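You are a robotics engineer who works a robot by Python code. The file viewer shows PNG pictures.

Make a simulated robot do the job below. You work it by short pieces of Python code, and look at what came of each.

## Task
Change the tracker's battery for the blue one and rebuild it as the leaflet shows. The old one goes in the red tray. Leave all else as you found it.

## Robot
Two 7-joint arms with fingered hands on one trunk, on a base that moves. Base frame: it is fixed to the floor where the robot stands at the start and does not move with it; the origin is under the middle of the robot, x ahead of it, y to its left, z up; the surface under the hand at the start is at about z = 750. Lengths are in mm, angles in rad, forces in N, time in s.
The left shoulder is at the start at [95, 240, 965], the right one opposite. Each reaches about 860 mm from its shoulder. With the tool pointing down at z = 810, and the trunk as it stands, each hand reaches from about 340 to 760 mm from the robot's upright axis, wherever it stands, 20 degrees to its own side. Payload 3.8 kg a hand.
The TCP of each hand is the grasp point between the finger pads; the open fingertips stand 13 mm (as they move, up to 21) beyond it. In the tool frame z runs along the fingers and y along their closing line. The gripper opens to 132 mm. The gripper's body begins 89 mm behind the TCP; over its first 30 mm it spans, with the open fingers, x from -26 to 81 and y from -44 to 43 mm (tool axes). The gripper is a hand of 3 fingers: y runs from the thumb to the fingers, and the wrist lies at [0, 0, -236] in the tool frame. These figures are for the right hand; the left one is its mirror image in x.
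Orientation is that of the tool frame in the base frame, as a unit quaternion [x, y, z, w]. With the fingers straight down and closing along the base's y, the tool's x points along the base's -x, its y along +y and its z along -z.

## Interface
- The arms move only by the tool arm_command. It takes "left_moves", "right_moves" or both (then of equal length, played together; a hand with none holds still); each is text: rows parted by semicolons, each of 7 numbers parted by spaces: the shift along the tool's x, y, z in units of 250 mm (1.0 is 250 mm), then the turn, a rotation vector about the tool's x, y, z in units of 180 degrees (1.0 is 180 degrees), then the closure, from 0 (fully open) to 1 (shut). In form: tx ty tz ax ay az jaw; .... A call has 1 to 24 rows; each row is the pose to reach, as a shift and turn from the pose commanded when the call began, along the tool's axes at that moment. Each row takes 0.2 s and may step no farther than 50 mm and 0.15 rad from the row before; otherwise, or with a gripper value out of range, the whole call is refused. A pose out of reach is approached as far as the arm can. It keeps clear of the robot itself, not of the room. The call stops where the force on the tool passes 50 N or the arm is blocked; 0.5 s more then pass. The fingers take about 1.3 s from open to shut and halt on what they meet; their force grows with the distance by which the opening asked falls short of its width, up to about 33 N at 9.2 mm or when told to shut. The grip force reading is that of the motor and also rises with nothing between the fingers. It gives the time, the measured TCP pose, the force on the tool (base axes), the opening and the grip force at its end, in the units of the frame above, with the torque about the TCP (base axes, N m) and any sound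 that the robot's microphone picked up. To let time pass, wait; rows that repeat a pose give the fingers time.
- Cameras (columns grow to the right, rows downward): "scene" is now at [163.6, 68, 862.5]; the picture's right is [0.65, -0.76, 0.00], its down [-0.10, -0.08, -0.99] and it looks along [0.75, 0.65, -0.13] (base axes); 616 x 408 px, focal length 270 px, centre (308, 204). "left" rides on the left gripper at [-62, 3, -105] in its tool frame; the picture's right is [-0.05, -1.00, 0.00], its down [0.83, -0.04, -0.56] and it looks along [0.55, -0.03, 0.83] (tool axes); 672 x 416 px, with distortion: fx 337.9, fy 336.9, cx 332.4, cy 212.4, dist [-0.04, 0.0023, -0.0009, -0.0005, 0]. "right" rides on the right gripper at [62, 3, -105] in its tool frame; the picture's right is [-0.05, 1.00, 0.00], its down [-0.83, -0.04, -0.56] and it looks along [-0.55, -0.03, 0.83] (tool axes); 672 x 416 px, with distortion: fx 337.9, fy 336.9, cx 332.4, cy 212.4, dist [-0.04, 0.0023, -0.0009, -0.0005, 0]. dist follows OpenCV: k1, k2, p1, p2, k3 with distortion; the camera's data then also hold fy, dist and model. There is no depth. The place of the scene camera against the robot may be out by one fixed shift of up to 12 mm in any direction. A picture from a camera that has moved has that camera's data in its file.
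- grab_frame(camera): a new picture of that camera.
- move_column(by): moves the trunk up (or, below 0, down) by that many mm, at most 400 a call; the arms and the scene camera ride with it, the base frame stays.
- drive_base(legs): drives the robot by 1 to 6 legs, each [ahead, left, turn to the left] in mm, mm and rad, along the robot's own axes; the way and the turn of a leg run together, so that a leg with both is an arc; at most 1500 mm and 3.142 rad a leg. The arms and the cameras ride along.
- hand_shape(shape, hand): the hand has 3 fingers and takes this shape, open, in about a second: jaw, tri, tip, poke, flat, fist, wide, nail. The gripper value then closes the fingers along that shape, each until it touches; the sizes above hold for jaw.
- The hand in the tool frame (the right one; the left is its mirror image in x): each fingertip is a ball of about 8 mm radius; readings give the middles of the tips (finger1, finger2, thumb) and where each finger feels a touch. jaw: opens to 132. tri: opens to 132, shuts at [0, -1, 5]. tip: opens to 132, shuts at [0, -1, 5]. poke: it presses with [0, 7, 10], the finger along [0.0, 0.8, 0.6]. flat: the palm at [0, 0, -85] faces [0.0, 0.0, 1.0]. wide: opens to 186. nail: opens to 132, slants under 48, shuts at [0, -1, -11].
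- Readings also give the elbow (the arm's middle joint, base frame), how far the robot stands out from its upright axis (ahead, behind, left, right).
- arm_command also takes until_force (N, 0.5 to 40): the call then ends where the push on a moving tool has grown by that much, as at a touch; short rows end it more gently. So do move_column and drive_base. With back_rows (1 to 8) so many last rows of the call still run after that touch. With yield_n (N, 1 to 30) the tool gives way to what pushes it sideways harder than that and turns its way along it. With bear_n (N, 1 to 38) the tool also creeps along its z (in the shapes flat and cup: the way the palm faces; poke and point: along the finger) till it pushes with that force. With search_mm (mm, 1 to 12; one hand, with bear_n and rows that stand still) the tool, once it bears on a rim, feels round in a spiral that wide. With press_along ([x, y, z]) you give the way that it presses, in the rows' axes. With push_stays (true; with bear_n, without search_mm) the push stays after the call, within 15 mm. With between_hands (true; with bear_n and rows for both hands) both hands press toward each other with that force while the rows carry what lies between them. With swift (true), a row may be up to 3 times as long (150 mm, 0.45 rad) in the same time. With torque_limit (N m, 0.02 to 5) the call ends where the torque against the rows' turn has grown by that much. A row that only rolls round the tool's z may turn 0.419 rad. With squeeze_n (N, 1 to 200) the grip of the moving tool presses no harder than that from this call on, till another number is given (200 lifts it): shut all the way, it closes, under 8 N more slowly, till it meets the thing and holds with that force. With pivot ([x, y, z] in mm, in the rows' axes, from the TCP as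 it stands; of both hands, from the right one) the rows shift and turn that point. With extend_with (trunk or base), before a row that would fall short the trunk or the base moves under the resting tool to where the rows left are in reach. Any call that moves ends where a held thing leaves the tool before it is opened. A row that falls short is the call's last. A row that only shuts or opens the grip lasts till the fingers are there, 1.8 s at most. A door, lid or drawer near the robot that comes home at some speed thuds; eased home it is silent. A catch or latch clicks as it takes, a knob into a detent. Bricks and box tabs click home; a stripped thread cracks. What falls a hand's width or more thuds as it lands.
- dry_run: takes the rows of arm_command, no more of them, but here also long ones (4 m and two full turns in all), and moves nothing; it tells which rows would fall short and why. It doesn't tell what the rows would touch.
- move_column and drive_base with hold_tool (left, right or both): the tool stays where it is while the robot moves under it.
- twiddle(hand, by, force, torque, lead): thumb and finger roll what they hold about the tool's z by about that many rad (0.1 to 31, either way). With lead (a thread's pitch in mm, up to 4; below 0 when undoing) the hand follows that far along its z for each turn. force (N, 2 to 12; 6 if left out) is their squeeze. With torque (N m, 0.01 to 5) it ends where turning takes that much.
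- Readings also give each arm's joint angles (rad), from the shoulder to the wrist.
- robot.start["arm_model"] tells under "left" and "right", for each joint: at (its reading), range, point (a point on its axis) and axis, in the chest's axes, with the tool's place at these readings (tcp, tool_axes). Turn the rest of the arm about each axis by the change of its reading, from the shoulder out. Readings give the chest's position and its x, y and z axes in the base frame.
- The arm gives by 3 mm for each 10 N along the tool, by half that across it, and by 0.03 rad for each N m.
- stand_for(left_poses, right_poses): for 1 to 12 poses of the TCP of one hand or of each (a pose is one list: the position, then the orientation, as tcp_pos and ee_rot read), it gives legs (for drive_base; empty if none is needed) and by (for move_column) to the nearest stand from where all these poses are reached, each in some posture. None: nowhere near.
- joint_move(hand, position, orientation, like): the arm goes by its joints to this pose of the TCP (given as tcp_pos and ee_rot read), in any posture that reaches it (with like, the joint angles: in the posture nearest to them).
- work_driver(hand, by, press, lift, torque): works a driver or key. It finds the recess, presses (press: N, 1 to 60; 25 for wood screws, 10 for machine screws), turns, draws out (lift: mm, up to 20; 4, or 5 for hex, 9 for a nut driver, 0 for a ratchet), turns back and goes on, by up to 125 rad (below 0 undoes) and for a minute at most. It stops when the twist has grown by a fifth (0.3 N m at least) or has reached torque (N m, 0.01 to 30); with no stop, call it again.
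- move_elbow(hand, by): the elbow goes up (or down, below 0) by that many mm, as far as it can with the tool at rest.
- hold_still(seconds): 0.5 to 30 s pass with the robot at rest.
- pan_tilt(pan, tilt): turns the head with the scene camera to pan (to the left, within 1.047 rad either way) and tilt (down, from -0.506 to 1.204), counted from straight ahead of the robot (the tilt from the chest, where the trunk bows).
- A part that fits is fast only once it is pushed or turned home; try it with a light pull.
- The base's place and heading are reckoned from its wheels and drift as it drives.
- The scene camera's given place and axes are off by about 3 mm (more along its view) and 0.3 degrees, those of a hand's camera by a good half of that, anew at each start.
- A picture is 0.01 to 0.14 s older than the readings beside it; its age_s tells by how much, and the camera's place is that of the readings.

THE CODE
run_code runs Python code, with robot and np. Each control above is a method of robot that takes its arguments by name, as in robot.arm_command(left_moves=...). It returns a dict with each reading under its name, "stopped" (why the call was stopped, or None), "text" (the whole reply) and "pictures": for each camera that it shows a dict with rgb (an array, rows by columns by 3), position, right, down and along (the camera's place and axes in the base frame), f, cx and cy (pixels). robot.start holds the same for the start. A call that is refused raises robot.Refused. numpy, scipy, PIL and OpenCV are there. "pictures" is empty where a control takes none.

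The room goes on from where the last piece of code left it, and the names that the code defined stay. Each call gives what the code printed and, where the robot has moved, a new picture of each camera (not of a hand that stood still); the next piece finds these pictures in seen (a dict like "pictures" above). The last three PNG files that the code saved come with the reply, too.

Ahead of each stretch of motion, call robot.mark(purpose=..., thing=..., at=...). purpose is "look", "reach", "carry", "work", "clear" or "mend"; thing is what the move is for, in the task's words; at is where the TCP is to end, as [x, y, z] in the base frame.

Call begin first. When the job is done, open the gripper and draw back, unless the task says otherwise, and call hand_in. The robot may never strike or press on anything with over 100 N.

Request:
begin()

```text
The code runs in /workdir/runs/start0.
t: 0.0
left_tcp_pos: [401.9, 474.9, 980.9]
left_ee_rot: [-0.001, 1.0, -0.001, 0.001]
left_wrist_force: [-0.3, -0.3, -0.6]
left_ft_torque: [-0.01, -0.02, 0.0]
left_grip_width: 132.0
left_finger_force: 0.1
left_shape: jaw
left_fingertips: [[-11.7, 73.9, 4.6], [11.7, 74.2, 4.8], [0.4, -74.1, 3.7]]
left_joint angles: [1.005, 2.384, -0.347, 1.663, -0.845, 1.632, -1.47]
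left_elbow: [103.0, 482.0, 1181.9]
right_tcp_pos: [436.7, 45.8, 980.5]
right_ee_rot: [0.0, 1.0, 0.0, 0.001]
right_wrist_force: [0.0, 0.2, -0.1]
right_ft_torque: [-0.02, -0.01, 0.01]
right_grip_width: 131.8
right_finger_force: 0.2
right_shape: jaw
right_fingertips: [[11.7, 74.2, 4.6], [-11.9, 73.9, 5.3], [-0.7, -75.3, 4.0]]
right_joint angles: [2.391, 0.574, -0.937, 1.531, 1.838, -2.011, 0.028]
right_elbow: [412.4, -221.8, 1081.4]
trunk travel left (down, up): [-275.0, 207.0]
robot x, y, heading: [-3.0, -1.9, -0.001]
stands out: [499.0, 294.0, 559.0, 303.0]
chest position: [59.3, 1.2, 980.0]
chest axes: [[0.8296, 0.0, -0.5584], [0.0, 1.0, 0.0], [0.5584, 0.0, 0.8296]]
head pan, tilt: [0.71, 0.127]
at 0 s; pictures: scene, right, left
```

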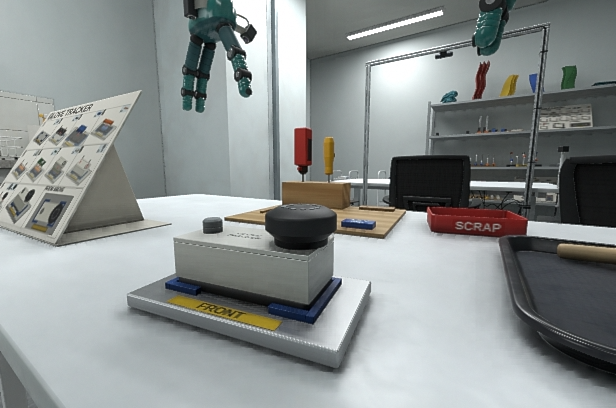

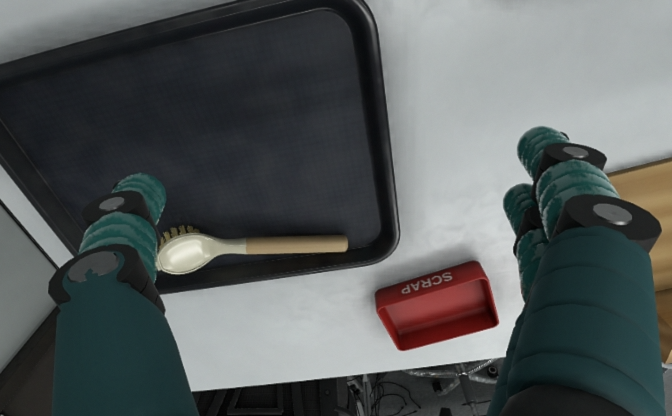

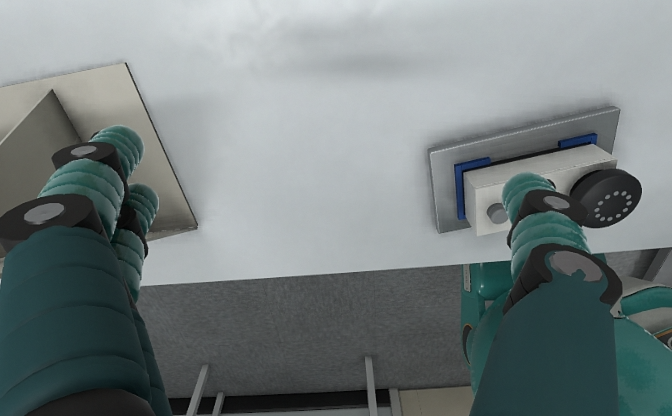

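```python
from PIL import Image
import os, json
print(os.getcwd(), os.listdir('.'))
print(robot.start.keys())
P=robot.start['pictures']
for k,v in P.items():
    print(k,{a:(b if a!='rgb' else b.shape) for a,b in v.items()})
def crop(p,box,s,name):
    im=Image.fromarray(p['rgb'] if isinstance(p,dict) else p).crop(box)
    im=im.resize((int(im.width*s),int(im.height*s)),Image.LANCZOS); im.save(name)
crop(P['scene'],(0,80,180,260),6,'a.png')
crop(P['scene'],(110,110,420,380),4,'b.png')
print(robot.start['arm_model'])
print([m for m in dir(robot) if not m.startswith('_')])
```

```text
/workdir/runs/start0 ['now.json', '.link', '.new', '.mark', '.shown', 'printed.txt', 'pics']
dict_keys(['stopped', 'text', 't', 'left_tcp_pos', 'left_ee_rot', 'left_wrist_force', 'left_ft_torque', 'left_grip_width', 'left_finger_force', 'left_shape', 'left_fingertips', 'left_joint angles', 'left_elbow', 'right_tcp_pos', 'right_ee_rot', 'right_wrist_force', 'right_ft_torque', 'right_grip_width', 'right_finger_force', 'right_shape', 'right_fingertips', 'right_joint angles', 'right_elbow', 'trunk travel left (down, up)', 'robot x, y, heading', 'stands out', 'chest position', 'chest axes', 'head pan, tilt', 'pictures', 'arm_model'])
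scene {'position': array([163.6,  68. , 862.5]), 'right': array([ 0.6524, -0.7579,  0.    ]), 'down': array([-0.0967, -0.0832, -0.9918]), 'along': array([ 0.7517,  0.647 , -0.1275]), 'f': 270.3, 'cx': 308.0, 'cy': 204.0, 'age_s': 0.024, 'rgb': (408, 616, 3)}
right {'position': array([ 374.4,   49.7, 1085.8]), 'right': array([5.410e-02, 9.985e-01, 8.000e-04]), 'down': array([ 0.8302, -0.0454,  0.5557]), 'along': array([ 0.5549, -0.0293, -0.8313]), 'f': 337.9, 'cx': 332.4, 'cy': 212.4, 'fy': 336.9, 'dist': array([-0.04  ,  0.0023, -0.0009, -0.0005,  0.    ]), 'model': 'radial', 'age_s': 0.014, 'rgb': (416, 672, 3)}
left {'position': array([ 463.2,  477.4, 1087.7]), 'right': array([ 0.0547, -0.9985,  0.002 ]), 'down': array([-0.8311, -0.0443,  0.5544]), 'along': array([-0.5534, -0.0319, -0.8323]), 'f': 337.9, 'cx': 332.4, 'cy': 212.4, 'fy': 336.9, 'dist': array([-0.04  ,  0.0023, -0.0009, -0.0005,  0.    ]), 'model': 'radial', 'age_s': 0.048, 'rgb': (416, 672, 3)}
{'left': {'at': [1.00618, 2.38342, -0.3468, 1.66347, -0.84491, 1.63258, -1.46939], 'range': [[-1.15192, 2.96706], [-0.40143, 2.56563], [-2.56563, 2.56563], [0.03491, 2.51327], [-2.86234, 2.86234], [-2.00713, 2.00713], [-3.00197, 3.00197]], 'point': [[20.0, 173.9, 0.0], [37.2, 240.1, 9.1], [-2.8, 313.1, 58.2], [-74.0, 482.7, 192.4], [-9.1, 495.5, 266.9], [150.5, 475.5, 389.7], [181.3, 475.5, 344.2]], 'axis': [[0.0, -0.9553, -0.2955], [0.5351, -0.2496, 0.807], [0.4143, -0.755, -0.5083], [0.5105, 0.6551, -0.557], [-0.7886, 0.0985, -0.6069], [0.0825, 0.9951, 0.0543], [-0.5594, 0.0011, 0.8289]], 'slides': [False, False, False, False, False, False, False], 'tcp': [282.7, 475.3, 193.8], 'tool_axes': [[-0.8289, -0.0024, -0.5594], [-0.0014, 1.0, -0.0023], [0.5594, -0.0011, -0.8289]]}, 'right': {'at': [2.3904, 0.57334, -0.93654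, 1.53118, 1.83731, -2.0101, 0.02775], 'range': [[-1.15192, 2.96706], [-0.40143, 2.56563], [-2.56563, 2.56563], [0.03491, 2.51327], [-2.86234, 2.86234], [-2.00713, 2.00713], [-3.00197, 3.00197]], 'point': [[20.0, -173.9, 0.0], [33.9, -232.5, 33.7], [97.5, -237.3, 106.5], [237.4, -221.7, 285.4], [232.5, -138.1, 339.5], [180.2, 45.0, 408.0], [211.0, 45.0, 362.4]], 'axis': [[0.0, -0.9553, 0.2955], [0.7309, -0.2017, -0.652], [0.6571, -0.05, 0.7521], [-0.698, -0.4172, 0.5821], [-0.2585, 0.9048, 0.3385], [0.8281, 0.0271, 0.5599], [0.5602, -0.0001, -0.8284]], 'slides': [False, False, False, False, False, False, False], 'tcp': [312.6, 45.0, 212.2], 'tool_axes': [[-0.8284, 0.0006, -0.5602], [0.0006, 1.0, 0.0003], [0.5602, -0.0001, -0.8284]]}}
['Refused', 'start']
at 0 s; pictures: a.png, b.png
```

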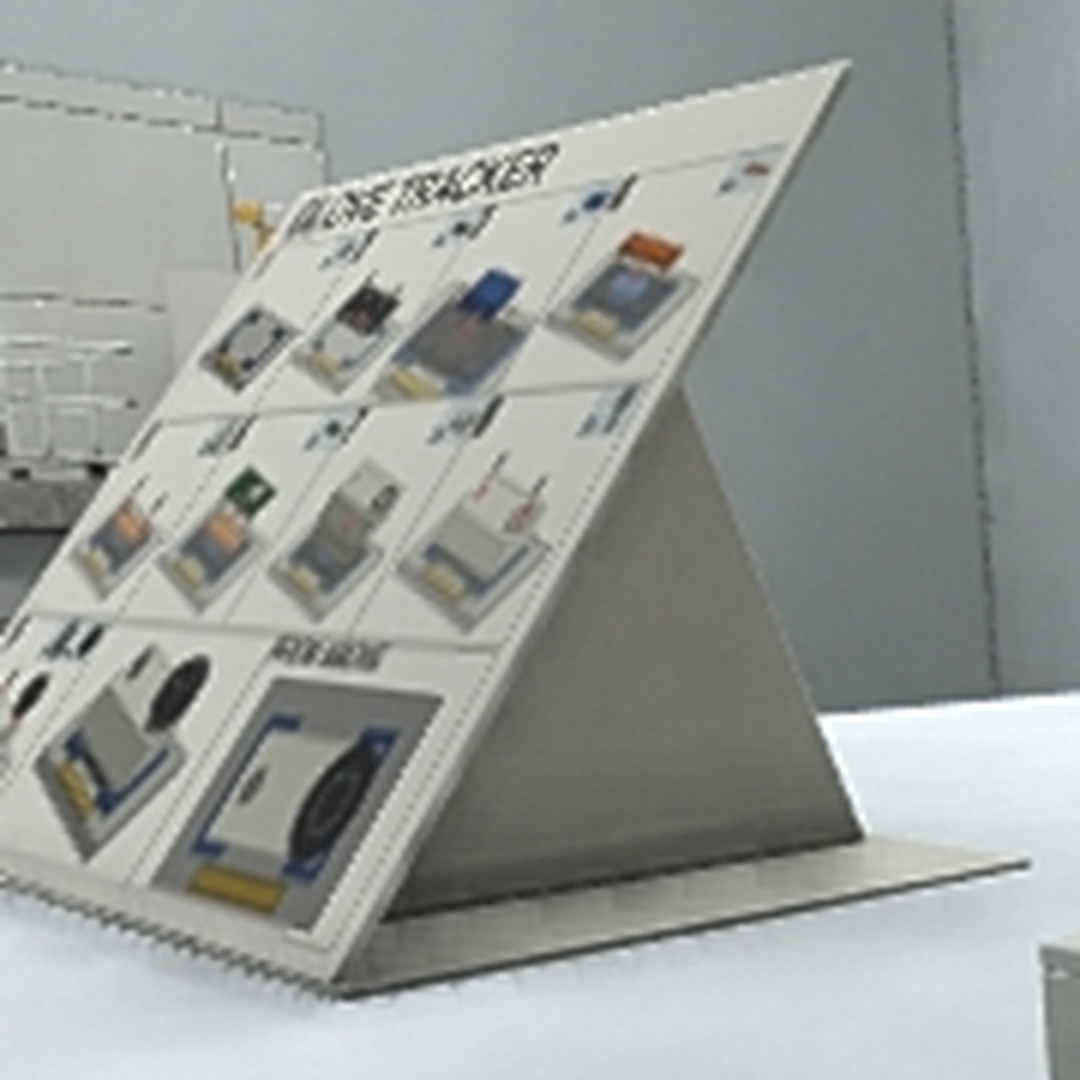

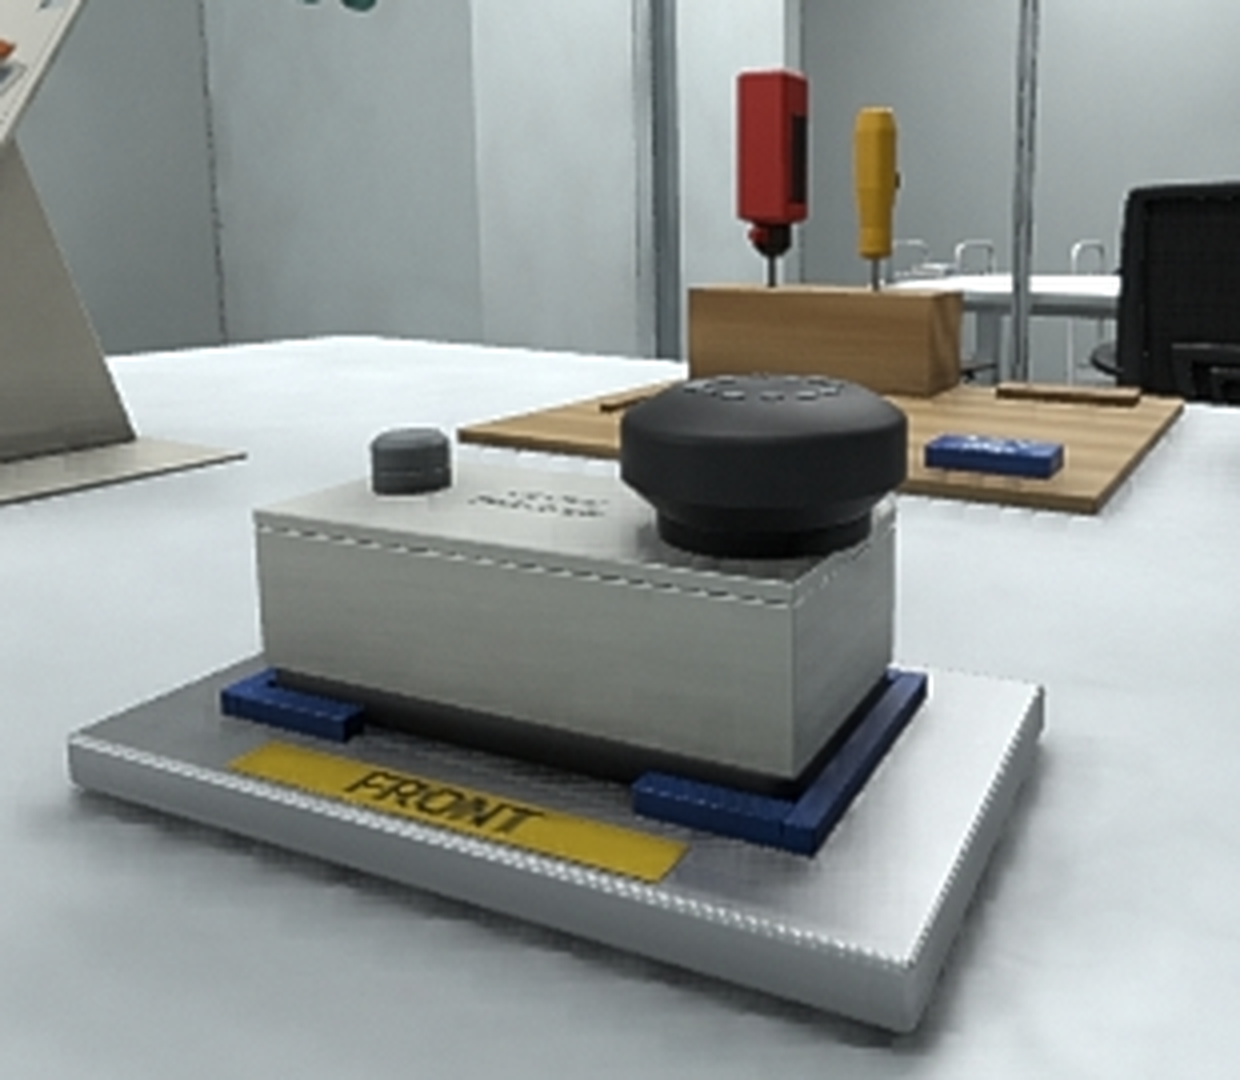

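```python
import cv2
from scipy.spatial.transform import Rotation as Rot
np.set_printoptions(precision=2,suppress=True,linewidth=160)
def Kd(p):
    K=np.array([[p['f'],0,p['cx']],[0,p.get('fy',p['f']),p['cy']],[0,0,1.]])
    return K,np.array(p.get('dist',np.zeros(5)),float)
def Rc(p):
    R=np.stack([p['right'],p['down'],p['along']],1)
    u,s,vt=np.linalg.svd(R); return u@vt
def ray(p,u,v):
    K,d=Kd(p); x=cv2.undistortPoints(np.array([[[u,v]]],float),K,d)[0,0]
    r=Rc(p)@np.array([x[0],x[1],1.]); return r/np.linalg.norm(r)
def onz(p,u,v,z):
    r=ray(p,u,v); o=np.array(p['position']); return o+r*(z-o[2])/r[2]
def proj(p,X):
    X=np.atleast_2d(np.array(X,float)); K,d=Kd(p)
    Xc=(X-p['position'])@Rc(p)
    return cv2.projectPoints(Xc,np.zeros(3),np.zeros(3),K,d)[0][:,0]
def tri(obs):
    A=np.zeros((3,3));b=np.zeros(3)
    for p,u,v in obs:
        r=ray(p,u,v);M=np.eye(3)-np.outer(r,r);A+=M;b+=M@p['position']
    X=np.linalg.solve(A,b)
    return X,[np.round(proj(p,X)[0]-[u,v],1) for p,u,v in obs]
S=P['scene'];L=P['left'];R_=P['right']
for n,uv in dict(lf_fr=(55,246),lf_br=(171,224),lf_fl0=(0,227),mat_fl=(225,220),mat_fr=(384,238),mat_br=(406,211),pl_fr=(338,368),pl_fl=(128,306),pl_br=(371,291),bat=(358,228),tray_fl=(431,232),tray_fr=(526,238),blk_fr=(343,209)).items():
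    print(n,onz(S,*uv,750))
for n,uv in dict(lf_br=(126,63),lf_fr=(197,229),pl_bl=(428,149),pl_br=(619,107),pl_fl=(438,233)).items():
    print(n,onz(L,*uv,750))
print(tri([(S,171,224),(L,126,63)]),tri([(S,55,246),(L,197,229)]))
print(tri([(S,128,294),(L,438,233)]))
print(tri([(S,371,282),(L,619,107)]))
print('knob',tri([(S,212.5,218.5),(L,496,213)]))
print('puck',tri([(S,301,207),(L,613,205)]))
for n,uv in dict(tray1=(376,291),tray2=(477,261),tray3=(499,324),tray4=(400,351)).items():
    print(n,onz(R_,*uv,775))
crop(L,(410,80,672,270),5,'a.png')
```

```text
lf_fr [213.96 604.66 750.  ]
lf_br [395.36 641.94 750.  ]
lf_fl0 [163.67 866.19 750.  ]
mat_fl [493.21 596.45 750.  ]
mat_fr [575.15 256.83 750.  ]
mat_br [887.33 339.73 750.  ]
pl_fr [281.68 147.05 750.  ]
pl_fl [226.55 319.17 750.  ]
pl_br [383.34 179.7  750.  ]
bat [614.32 328.61 750.  ]
tray_fl [670.96 211.4  750.  ]
tray_fr [727.96  79.29 750.  ]
blk_fr [807.04 490.1  750.  ]
lf_br [397.4  667.72 750.  ]
lf_fr [204.62 631.84 750.  ]
pl_bl [325.85 366.54 750.  ]
pl_br [383.88 178.22 750.  ]
pl_fl [214.48 329.97 750.  ]
(array([400.86, 666.45, 747.29]), [array([-2.2, -0.6]), array([ 1.8, -4.4])]) (array([211.61, 629.09, 749.19]), [array([-4.4, -2.1]), array([ 1.5, -4.8])])
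(array([226.02, 332.4 , 757.82]), [array([-6.6, -1.4]), array([ 1.9, -3.7])])
(array([386.  , 182.58, 756.5 ]), [array([-1.2,  0.6]), array([ 1.6, -0.5])])
knob (array([294.2 , 305.9 , 816.44]), [array([-4.1, -0.6]), array([ 2.6, -3. ])])
puck (array([316.29, 208.42, 833.02]), [array([-1.8,  0.6]), array([ 1.9, -0.6])])
tray1 [709.65  89.3  775.  ]
tray2 [664.16 213.5  775.  ]
tray3 [790.31 269.61 775.  ]
tray4 [845.91 129.19 775.  ]
at 0 s; pictures: a.png
```

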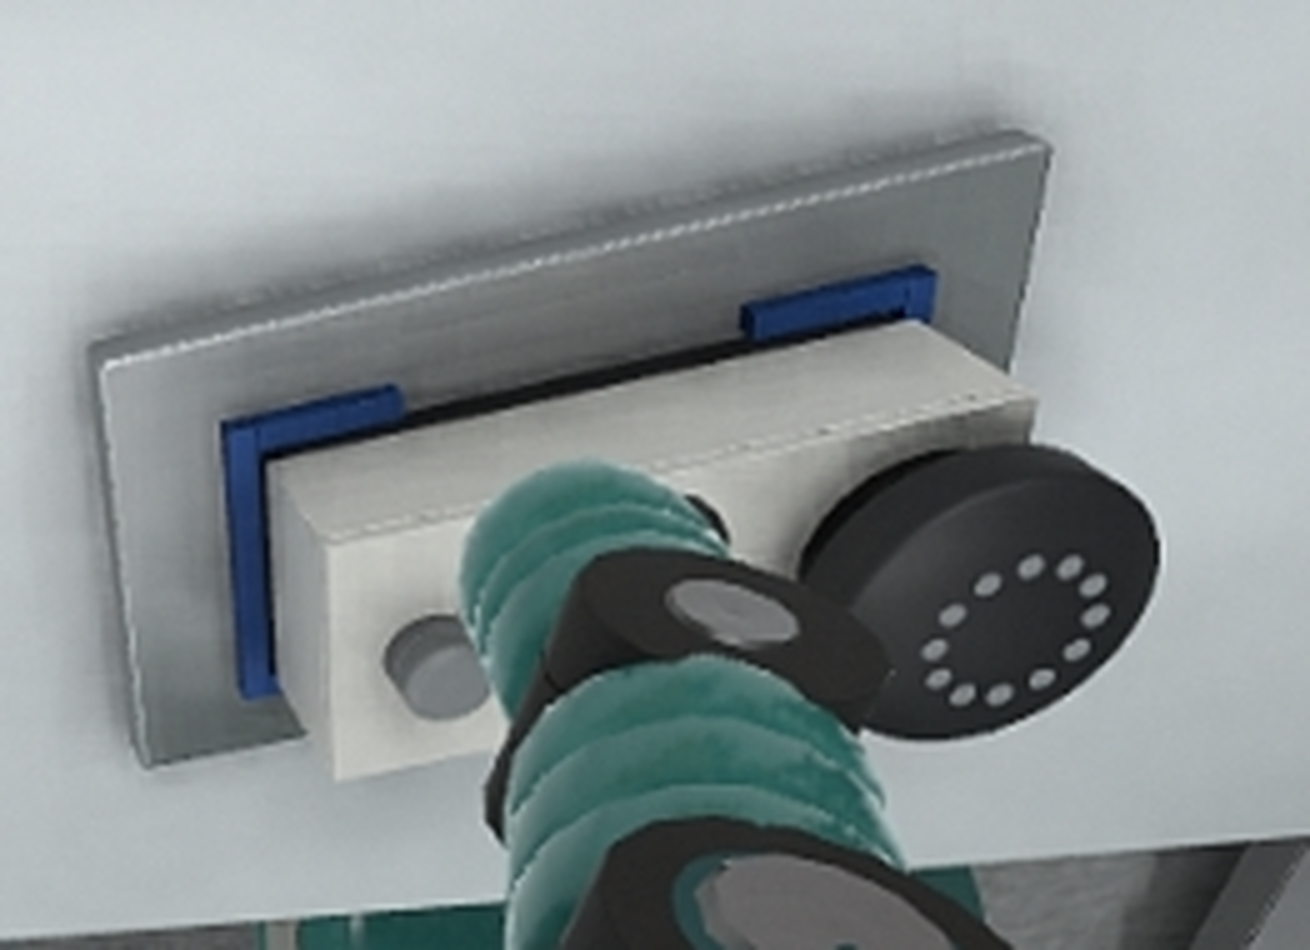

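```python
for uv in [(140,286),(300,275),(460,263),(660,250)]: print(onz(L,*uv,750))
for uv in [(190,391),(500,357)]: print(onz(R_,*uv,750))
for uv in [(0,330),(55,407)]: print(onz(S,*uv,750))
for n,uv in dict(a=(608,173),b=(660,160)).items(): print(n,onz(R_,*uv,755))
for n,uv in dict(a=(375,10),b=(399,240)).items(): print(n,onz(R_,*uv,765))
down=[0,1,0,0]
print(robot.stand_for(left_poses=[[300,255,810]+down,[780,500,950]+down,[614,328,760]+down]))
print(robot.stand_for(right_poses=[[300,255,810]+down,[750,170,800]+down,[614,328,760]+down]))
print(open('now.json').read()[:600]); print(os.listdir('pics'))
```

```text
[ 97.32 731.8  750.  ]
[132.81 503.2  750.  ]
[165.72 288.31 750.  ]
[200.34  15.7  750.  ]
[ 994.4  -255.44  750.  ]
[914.78 310.11 750.  ]
[156.6  348.72 750.  ]
[172.43 234.86 750.  ]
a [559.11 350.02 755.  ]
b [545.5  404.59 755.  ]
a [389.82  84.31 765.  ]
b [633.22 116.75 765.  ]
{'stopped': None, 'text': 'legs: [[75.0, 375.0, 0.0], [0.0, 0.0, -0.524]]\nby: 100.0', 'legs': [[75.0, 375.0, 0.0], [0.0, 0.0, -0.524]], 'by': 100.0, 'pictures': {}}
{'stopped': None, 'text': 'legs: [[150.0, 75.0, 0.0], [0.0, 0.0, 0.524]]\nby: 100.0', 'legs': [[150.0, 75.0, 0.0], [0.0, 0.0, 0.524]], 'by': 100.0, 'pictures': {}}
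{"scene": "pics/001_scene", "right": "pics/001_right", "left": "pics/001_left"}
['001_scene.png', '001_right.png', '000_scene.png', '000_left.json', '001_right.json', '000_left.png', '000_scene.json', '000_right.png', '001_left.png', '001_left.json', '001_scene.json', '000_right.json']
at 0 s; pictures: scene
```

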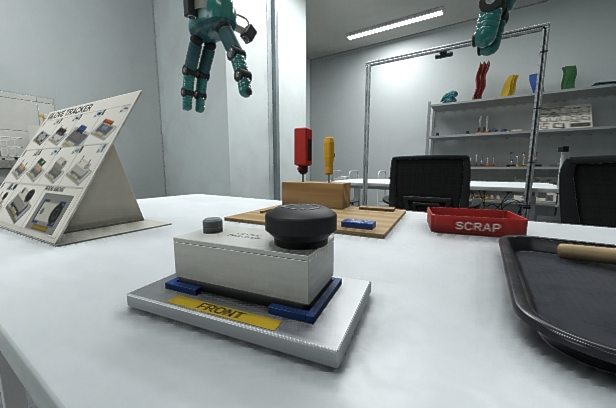

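```python
robot.mark(purpose="look",thing="tracker, mat and tools",at=[402,475,1180])
r=robot.move_column(by=200)
print(r['text'])
r=robot.pan_tilt(pan=0.71,tilt=0.5)
print(r['text'])
```

```text
t: 3.0
left_tcp_pos: [404.0, 475.5, 1180.0]
left_ee_rot: [0.0, 1.0, 0.0, 0.0]
left_wrist_force: [-0.2, -0.2, -1.2]
left_ft_torque: [-0.01, 0.02, 0.01]
left_grip_width: 132.0
left_finger_force: 0.1
left_shape: jaw
left_fingertips: [[-11.7, 73.9, 4.6], [11.7, 74.2, 4.8], [0.4, -74.1, 3.7]]
left_joint angles: [-0.201, 2.4, 0.291, 1.36, -0.768, 1.567, -1.562]
left_elbow: [105.2, 455.6, 1396.7]
right_tcp_pos: [437.9, 45.5, 1178.5]
right_ee_rot: [0.0, 1.0, 0.0, 0.0]
right_wrist_force: [-0.2, 0.3, -0.4]
right_ft_torque: [0.01, 0.0, -0.04]
right_grip_width: 131.8
right_finger_force: 0.0
right_shape: jaw
right_fingertips: [[11.7, 74.2, 4.6], [-11.9, 73.9, 5.3], [-0.7, -75.3, 4.0]]
right_joint angles: [1.958, 0.417, -0.909, 1.248, 1.695, -2.007, -0.25]
right_elbow: [341.3, -210.0, 1286.9]
trunk travel left (down, up): [-475.0, 7.0]
robot x, y, heading: [-2.8, -1.9, -0.001]
stands out: [490.0, 280.0, 558.0, 302.0]
chest position: [-8.7, -0.2, 1177.9]
chest axes: [[0.9868, -0.0001, -0.1618], [0.0001, 1.0, -0.0002], [0.1618, 0.0002, 0.9868]]
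head pan, tilt: [0.71, 0.127]
t: 4.2
left_tcp_pos: [402.5, 474.1, 1181.4]
left_ee_rot: [0.0, 1.0, 0.001, 0.0]
left_wrist_force: [0.4, -0.7, -0.5]
left_ft_torque: [-0.01, -0.03, 0.02]
left_grip_width: 132.0
left_finger_force: 0.1
left_shape: jaw
left_fingertips: [[-11.7, 73.9, 4.6], [11.7, 74.2, 4.8], [0.4, -74.1, 3.7]]
left_joint angles: [-0.202, 2.4, 0.291, 1.36, -0.768, 1.567, -1.562]
left_elbow: [106.8, 455.4, 1398.5]
right_tcp_pos: [436.7, 45.8, 1179.3]
right_ee_rot: [0.0, 1.0, 0.0, 0.002]
right_wrist_force: [0.1, -0.1, -0.7]
right_ft_torque: [0.02, 0.01, 0.02]
right_grip_width: 131.8
right_finger_force: 0.0
right_shape: jaw
right_fingertips: [[11.7, 74.2, 4.6], [-11.9, 73.9, 5.3], [-0.7, -75.3, 4.0]]
right_joint angles: [1.96, 0.419, -0.908, 1.25, 1.695, -2.007, -0.248]
right_elbow: [340.6, -209.4, 1287.7]
trunk travel left (down, up): [-475.0, 7.0]
robot x, y, heading: [-3.0, -1.9, -0.001]
stands out: [489.0, 280.0, 558.0, 302.0]
chest position: [-10.7, 0.1, 1177.5]
chest axes: [[0.987, 0.0, -0.1607], [0.0, 1.0, 0.0], [0.1607, 0.0, 0.987]]
head pan, tilt: [0.71, 0.501]
at 4 s; pictures: scene, right, left
```

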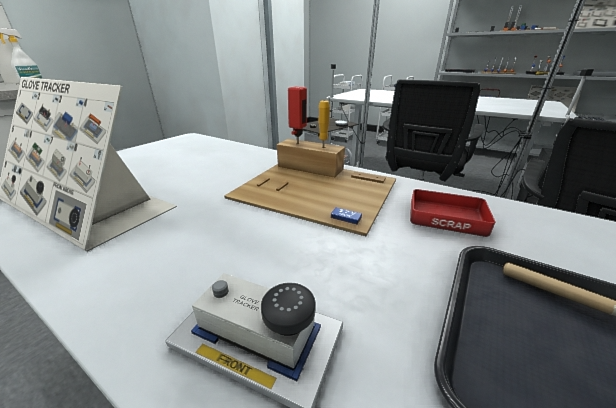

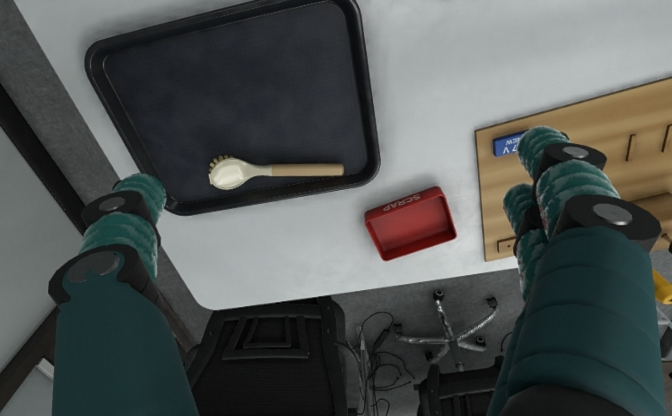

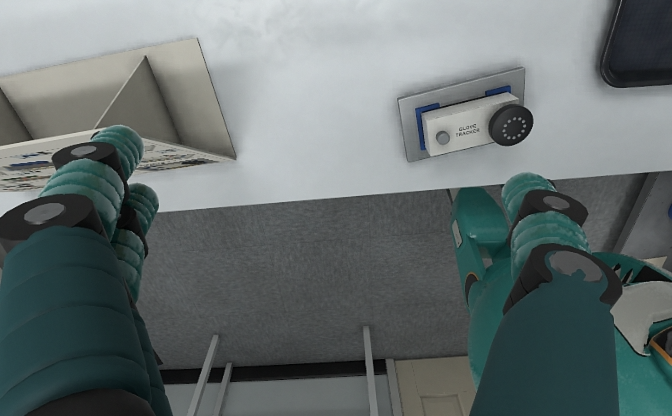

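```python
P1=dict(seen); S1,L1,R1=P1['scene'],P1['left'],P1['right']
print({k:v for k,v in S1.items() if k!='rgb'})
crop(S1,(210,70,410,245),6,'a.png')
crop(S1,(0,70,180,260),6,'b.png')
crop(R1,(440,60,672,330),4,'c.png')
for n,uv in dict(lf_fr=(86,251),lf_br=(176,207),mat_fl=(224,197),mat_fr=(366,236),mat_br=(395,178),bat=(346,216),blk_fr=(333,180),blk_fl=(277,164),blk_br=(345,171)).items():
    print(n,onz(S1,*uv,750))
for n,uv in dict(mat_fr=(475,131),mat_br=(485,261)).items(): print(n,onz(R1,*uv,755))
print('red top',tri([(S,303,128),(S1,297,88)]),'yel',tri([(S,329,137),(S1,324,101)]))
print('lf top r',tri([(S,141.5,90),(S1,120.5,85)]),'lf top l',tri([(S,51,112),(S1,21,78)]))
```

```text
{'position': array([ 184.9,   66.2, 1053.7]), 'right': array([ 0.65, -0.76,  0.  ]), 'down': array([-0.36, -0.31, -0.88]), 'along': array([ 0.66,  0.57, -0.48]), 'f': 270.3, 'cx': 308.0, 'cy': 204.0, 'age_s': 0.027}
lf_fr [216.46 613.61 750.  ]
lf_br [397.06 648.35 750.  ]
mat_fl [497.98 607.99 750.  ]
mat_fr [581.08 259.99 750.  ]
mat_br [883.17 341.34 750.  ]
bat [618.13 330.59 750.  ]
blk_fr [756.87 466.42 750.  ]
blk_fl [743.14 677.96 750.  ]
blk_br [835.11 478.85 750.  ]
mat_fr [583.01 270.74 755.  ]
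mat_br [873.35 344.93 755.  ]
red top (array([755.46, 596.1 , 979.28]), [array([0., 0.]), array([-0.1, -0. ])]) yel (array([779.49, 522.31, 950.75]), [array([-0.2, -0. ]), array([0.2, 0. ])])
lf top r (array([ 360.67,  648.52, 1009.42]), [array([-0.2, -0. ]), array([0.2, 0. ])]) lf top l (array([ 276.31, 1035.66, 1008.24]), [array([-0.7, -0.1]), array([0.7, 0. ])])
at 4 s; pictures: a.png, b.png, c.png
```

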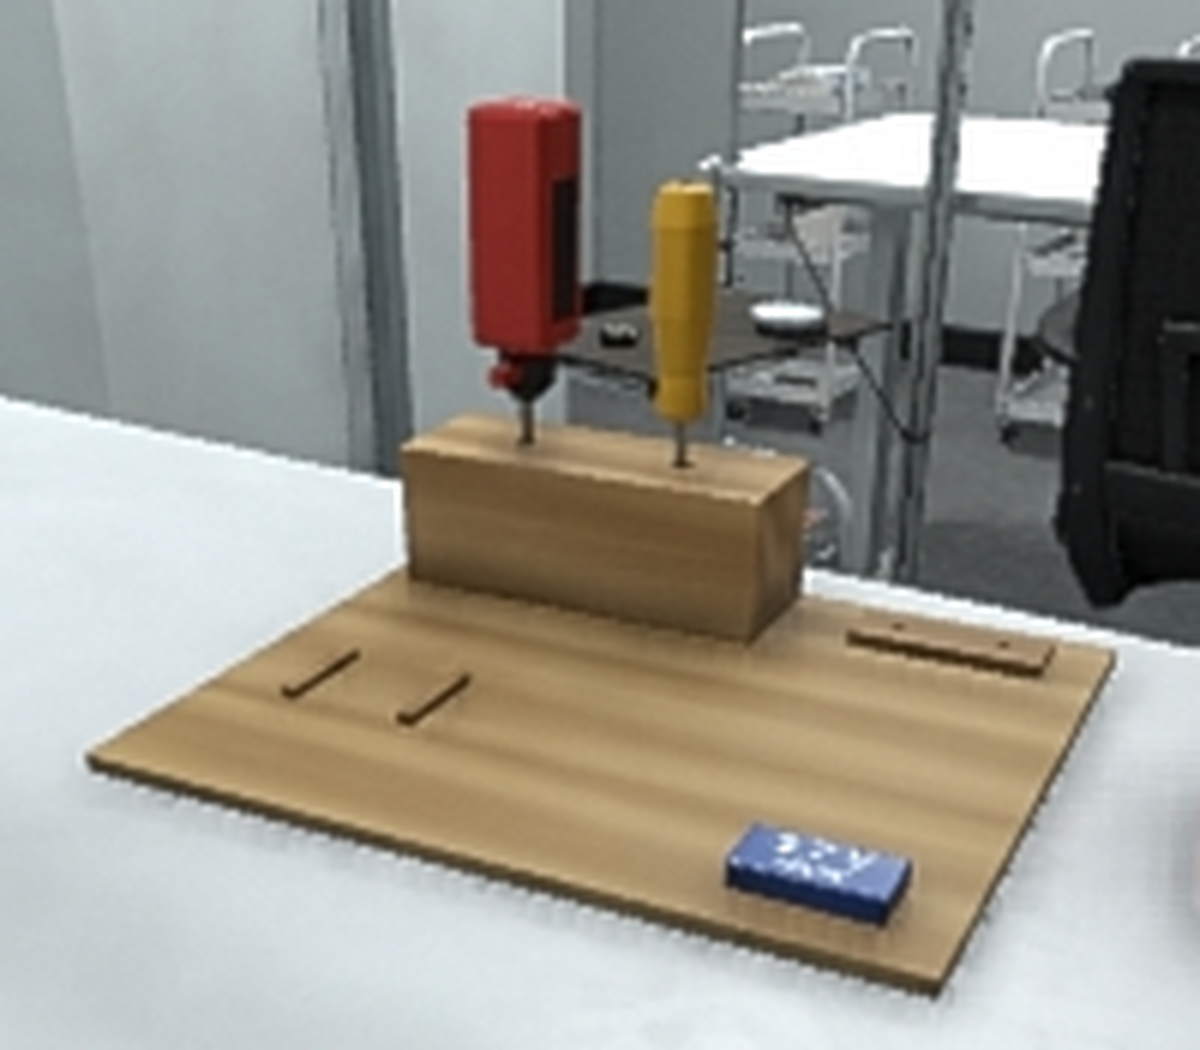

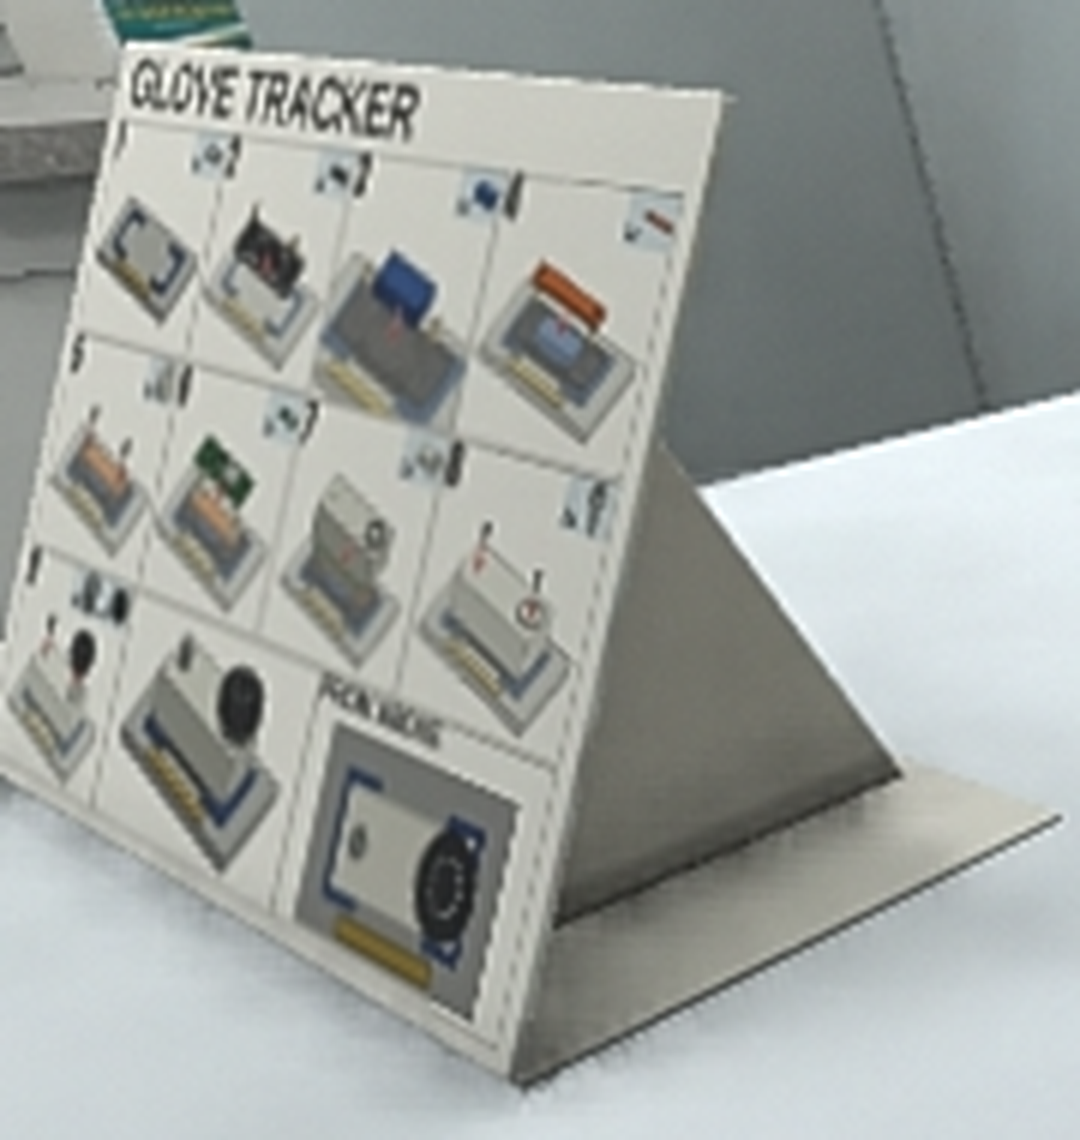

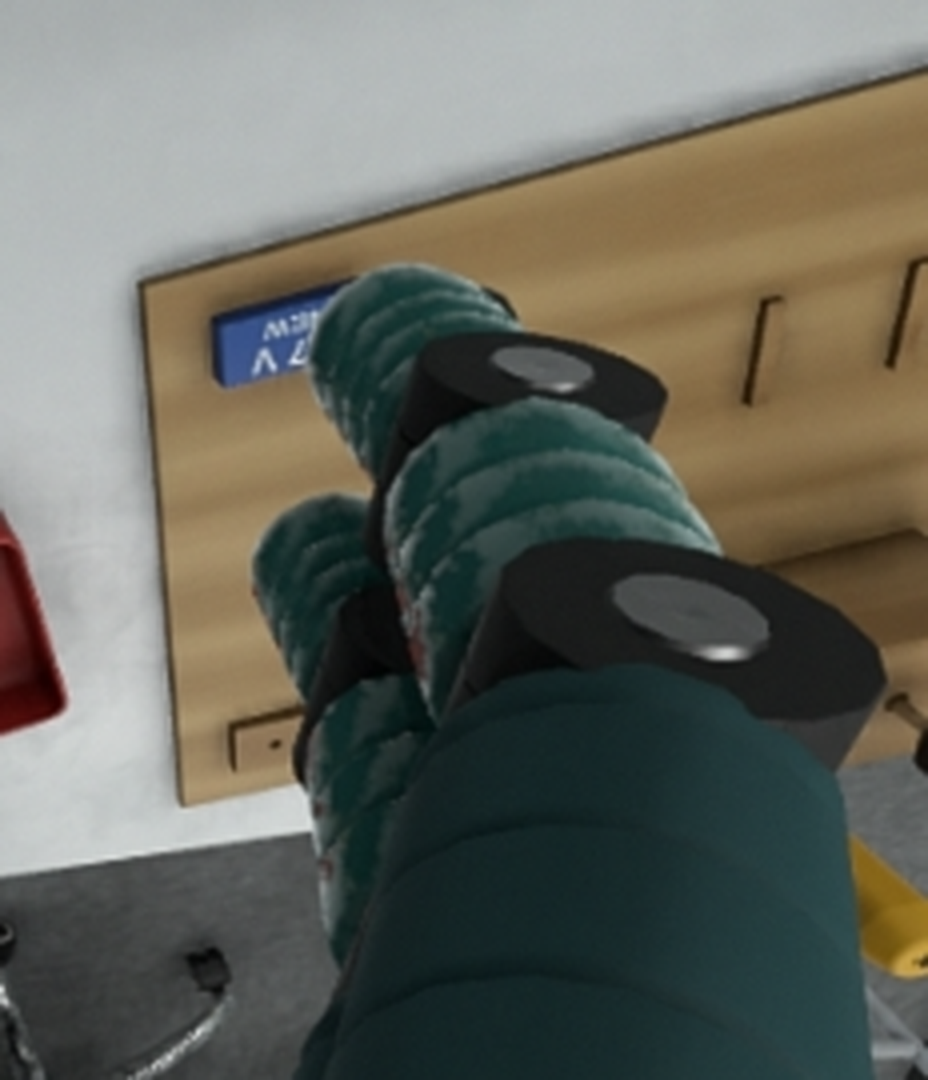

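```python
def rect(p,O,ex,ey,w,h,s,name=None):
    u,v=np.meshgrid(np.arange(int(w*s))/s,np.arange(int(h*s))/s)
    X=np.array(O)+u[...,None]*np.array(ex)+v[...,None]*np.array(ey)
    K,d=Kd(p); Xc=(X-p['position'])@Rc(p)
    x=Xc[...,0]/Xc[...,2];y=Xc[...,1]/Xc[...,2];r2=x*x+y*y
    k=1+d[0]*r2+d[1]*r2*r2
    xd=x*k+2*d[2]*x*y+d[3]*(r2+2*x*x); yd=y*k+d[2]*(r2+2*y*y)+2*d[3]*x*y
    im=cv2.remap(p['rgb'],(xd*K[0,0]+K[0,2]).astype(np.float32),(yd*K[1,1]+K[1,2]).astype(np.float32),cv2.INTER_CUBIC)
    if name: Image.fromarray(im).save(name)
    return im
TR=np.array([360.7,648.5,1009.]);TL=np.array([276.3,1035.7,1009]);BR=np.array([216.,614,750])
ex=(TR-TL)/np.linalg.norm(TR-TL); ey=(BR-TR)/np.linalg.norm(BR-TR); print(ex,ey,np.linalg.norm(TR-TL),np.linalg.norm(BR-TR))
rect(S1,TL,ex,ey,400,300,3,'a.png');
```

```text
[ 0.21 -0.98  0.  ] [-0.48 -0.12 -0.87] 396.29181167417534 298.6793263685989
at 4 s; pictures: a.png
```

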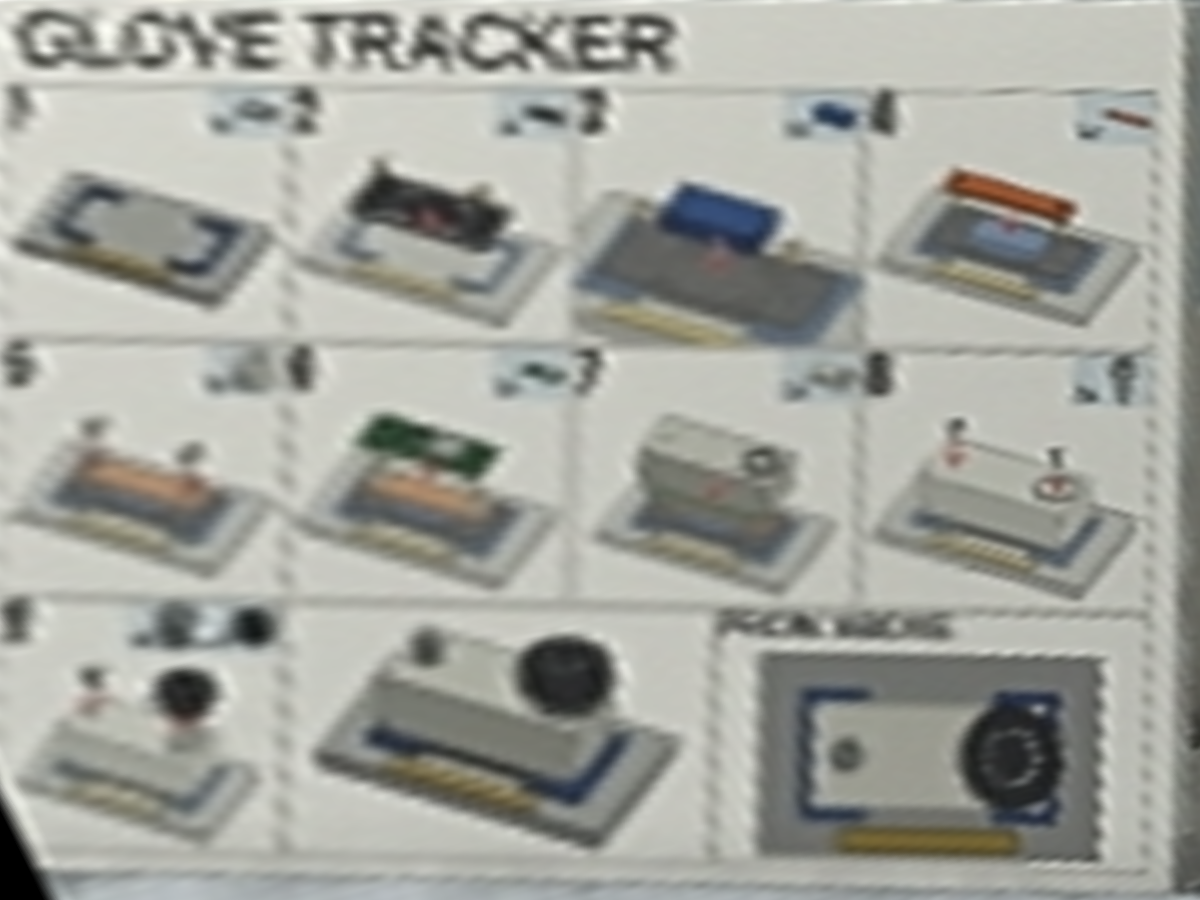

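```python
from scipy.spatial.transform import Slerp
from scipy.optimize import least_squares
ST={}
def upd(r):
    for k,v in r.items():
        if k not in('pictures','text'): ST[k]=v
    return r
upd(r)
JAW={'left':0.,'right':0.}
def pose(h): return np.array(ST[h+'_tcp_pos'],float),Rot.from_quat(ST[h+'_ee_rot']).as_matrix()
AM=robot.start['arm_model']
def fk(h,q,chest=None):
    m=AM[h]; R=np.eye(3);t=np.zeros(3);pts=[]
    for i in range(7):
        a=np.array(m['axis'][i]);a=a/np.linalg.norm(a);p=np.array(m['point'][i])
        pts.append(R@p+t)
        Ri=Rot.from_rotvec(a*(q[i]-m['at'][i])).as_matrix()
        t=R@(p-Ri@p)+t;R=R@Ri
    cp,cR=chest if chest else (np.array(ST['chest position']),np.array(ST['chest axes']).T)
    T=np.array(m['tool_axes']).T
    return cR@(R@np.array(m['tcp'])+t)+cp,cR@R@T,[cR@p+cp for p in pts]
for h in('left','right'):
    a,b,_=fk(h,ST[h+'_joint angles']);print(a,ST[h+'_tcp_pos']);print(b)
def ik(h,p,R,q0=None,chest=None):
    q0=np.array(ST[h+'_joint angles'] if q0 is None else q0,float); rg=np.array(AM[h]['range'])
    lo,hi=rg[:,0]+.01,rg[:,1]-.01
    def f(q):
        a,b,_=fk(h,q,chest);return np.r_[a-p,200*Rot.from_matrix(b@R.T).as_rotvec(),1.0*(q-q0)]
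    s=least_squares(f,np.clip(q0,lo+1e-3,hi-1e-3),bounds=(lo,hi));return s.x,np.linalg.norm(s.fun[:6])
def Rz(a): return Rot.from_euler('z',a,degrees=True).as_matrix()
def Ry(a): return Rot.from_euler('y',a,degrees=True).as_matrix()
def Rx(a): return Rot.from_euler('x',a,degrees=True).as_matrix()
RD=np.diag([-1.,1,-1])
def Dn(yaw): return Rz(yaw)@RD
def ang(A,B): return np.linalg.norm(Rot.from_matrix(A.T@B).as_rotvec())
def path(h,wps,step=45,astep=0.14,n=None,start=None,smooth=True):
    "wps: list of (pos,R,jaw); None keeps the last. returns list of poses"
    p,R=start if start else pose(h); ps=[p];Rs=[R];js=[JAW[h]]
    for w in wps:
        w=list(w)+[None]*(3-len(w))
        ps.append(ps[-1] if w[0] is None else np.array(w[0],float));Rs.append(Rs[-1] if w[1] is None else w[1]);js.append(js[-1] if w[2] is None else w[2])
    c=[0]
    for i in range(1,len(ps)): c.append(c[-1]+max(np.linalg.norm(ps[i]-ps[i-1])/step,ang(Rs[i-1],Rs[i])/astep,1e-3))
    c=np.array(c);N=max(int(np.ceil(c[-1])),n or 1)
    s=np.linspace(0,c[-1],N+1)[1:]
    sl=Slerp(c,Rot.from_matrix(np.array(Rs)));ps=np.array(ps)
    return [(np.array([np.interp(x,c,ps[:,k]) for k in range(3)]),sl(min(x,c[-1])).as_matrix(),float(np.interp(x,c,js))) for x in s]
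def torows(poses,p0,R0):
    out=[]
    for p,R,j in poses:
        t=R0.T@(p-p0)/250;a=Rot.from_matrix(R0.T@R).as_rotvec()/np.pi
        out.append(' '.join('%.5f'%x for x in [*t,*a,min(max(j,0),1)]))
    return '; '.join(out)
def brief(r,hs=('left','right')):
    s='t=%s stopped=%s'%(r.get('t'),r.get('stopped'))
    for h in hs:
        p,R=pose(h);yaw=np.degrees(np.arctan2(-R[1,0],-R[0,0]))
        s+='\n %s p=%s z=%s yaw=%.1f F=%s T=%s w=%s ff=%s q=%s'%(h,p,np.round(R[:,2],3).tolist(),yaw,r[h+'_wrist_force'],r[h+'_ft_torque'],r[h+'_grip_width'],r[h+'_finger_force'],np.array(r[h+'_joint angles']))
    known=set(robot.start.keys())
    for l in r['text'].split('\n'):
        k=l.split(':')[0]
        if k not in known and not any(k.startswith(o+'_') for o in ('left','right') if o not in hs): s+='\n  | '+l
    print(s)
def run(plans,quiet=False,**kw):
    "plans: {hand: poses}"
    N=max(len(v) for v in plans.values())
    plans={h:list(v)+[v[-1]]*(N-len(v)) for h,v in plans.items()}
    base={h:pose(h) for h in plans}; i=0
    k=int(np.ceil(N/24)); sz=int(np.ceil(N/k))
    while i<N:
        args={h+'_moves':torows(v[i:i+sz],*base[h]) for h,v in plans.items()}
        r=upd(robot.arm_command(**args,**kw))
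        for h,v in plans.items():
            e=v[min(i+sz,N)-1];JAW[h]=e[2];base[h]=(e[0],e[1])
        i+=sz
        if r['stopped']: break
        if i<N and any(np.linalg.norm(pose(h)[0]-base[h][0])>8 for h in plans): print('FELL SHORT');break
    if not quiet: brief(r,tuple(plans))
    return r
def go(h,wps,step=45,astep=0.14,n=None,hold=0,quiet=False,**kw):
    ps=path(h,wps,step,astep,n); return run({h:ps+[ps[-1]]*hold},quiet=quiet,**kw)
def dry(h,wps):
    ps=path(h,wps,n=1); 
    if len(ps)>24: ps=[ps[i] for i in np.round(np.linspace(0,len(ps)-1,24)).astype(int)]
    r=robot.dry_run(**{h+'_moves':torows(ps,*pose(h))});print(r['text']);return r
CAMT={'left':(np.array([-62,3,-105.]),np.array([[-.05,-1,0],[.83,-.04,-.56],[.55,-.03,.83]]).T),'right':(np.array([62,3,-105.]),np.array([[-.05,1,0],[-.83,-.04,-.56],[-.55,-.03,.83]]).T)}
def toolforcam(h,C,along,down):
    a=np.array(along,float);a/=np.linalg.norm(a);d=np.array(down,float);d-=a*(a@d);d/=np.linalg.norm(d);Rw=np.stack([np.cross(d,a),d,a],1)
    u,s,vt=np.linalg.svd(CAMT[h][1]);R=Rw@(u@vt).T
    return np.array(C)-R@CAMT[h][0],R
nrm=np.cross(ey,ex);nrm/=np.linalg.norm(nrm);ctr=TL+200*ex+150*ey;print(nrm,ctr)
pL,RL=toolforcam('left',ctr+nrm*235+ex*30-ey*40,-nrm,-ey);print(pL,RL)
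q=None
for yw in (90,-90):
    wps=[([250,600,1130],Dn(yw)),([130,730,1060],Dn(yw*1.7)),(pL,RL)]
    dry('left',wps)
    q=None
    for p,R,j in path('left',wps):
        q,e=ik('left',p,R,q)
    print(yw,q,e)
```

```text
[ 401.74  475.08 1180.93] [402.5, 474.1, 1181.4]
[[-1. -0.  0.]
 [-0.  1. -0.]
 [-0. -0. -1.]]
[ 436.67   45.13 1179.77] [436.7, 45.8, 1179.3]
[[-1. -0.  0.]
 [-0.  1.  0.]
 [-0.  0. -1.]]
[-0.85 -0.18  0.5 ] [246.22 822.96 878.93]
[172.84 776.33 964.12] [[ 0.88  0.17  0.44]
 [ 0.15 -0.98  0.09]
 [ 0.44 -0.01 -0.9 ]]
left hand would fall short: row 23, 24 (row 23: joint 7 at its end (1 is at the shoulder); short by 7.0 mm and 2.182 rad; another posture of the arm reaches the last pose; with extend_with the robot looks for a place from which the rows are in reach)
left fingertips at the last pose, as now bent (base frame): [[176.0, 702.0, 953.0], [198.0, 706.0, 963.0], [160.0, 850.0, 960.0]]
90 [ 0.64  2.24 -1.72  1.38  0.17  0.73  0.12] 0.002345093197265052
left hand would fall short: row 11, 12, 13, 14, 15, 16, 17, 18, 19, 20, 21, 22, 23 (row 11: joint 6, 7 at its end (1 is at the shoulder); short by 13.0 mm and 0.105 rad; another posture of the arm reaches the last pose; with extend_with the robot looks for a place from which the rows are in reach)
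left fingertips at the last pose, as now bent (base frame): [[176.0, 702.0, 953.0], [198.0, 706.0, 963.0], [160.0, 850.0, 960.0]]
-90 [ 0.33  2.23 -1.51  1.36 -2.85 -0.76 -2.99] 15.00171401846221
at 4 s; pictures: scene
```

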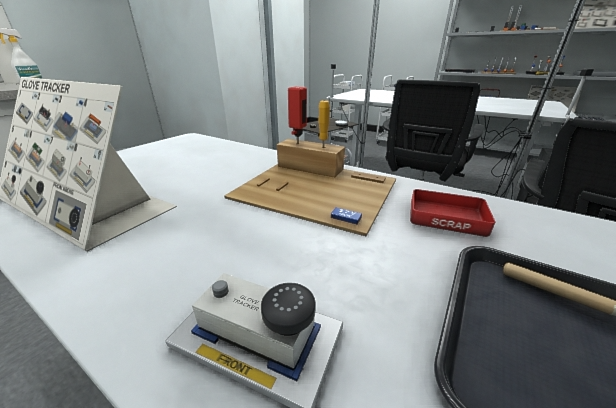

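```python
def torows(poses,p0,R0):
    out=[];prev=np.zeros(3)
    for p,R,j in poses:
        t=R0.T@(p-p0)/250;a=Rot.from_matrix(R0.T@R).as_rotvec()/np.pi
        n=np.linalg.norm(a)
        if n>0.5:
            b=a*(1-2/n)
            if np.linalg.norm(b-prev)<np.linalg.norm(a-prev): a=b
        prev=a
        out.append(' '.join('%.5f'%x for x in [*t,*a,min(max(j,0),1)]))
    return '; '.join(out)
wps=[([260,590,1130],Dn(75)),([160,710,1040],Rz(150)@Ry(-10)@RD),(pL,RL)]
d=dry('left',wps)
if 'fall short' not in d['text']:
    robot.mark(purpose="look",thing="leaflet",at=pL.tolist())
    go('left',wps)
```

```text
every row is in reach
left fingertips at the last pose, as now bent (base frame): [[176.0, 702.0, 953.0], [198.0, 706.0, 963.0], [160.0, 850.0, 960.0]]
t=10.5 stopped=None
 left p=[171.5 776.5 962.9] z=[0.437, 0.083, -0.896] yaw=-170.2 F=[-0.3, -0.2, -0.4] T=[0.05, 0.0, -0.03] w=132.0 ff=0.0 q=[ 0.84  2.24 -1.83  1.37  0.01  0.73  0.22]
  | left joints allow a turn about the tool's z of: [3.84, -3.142]
at 11 s; pictures: scene, left
```

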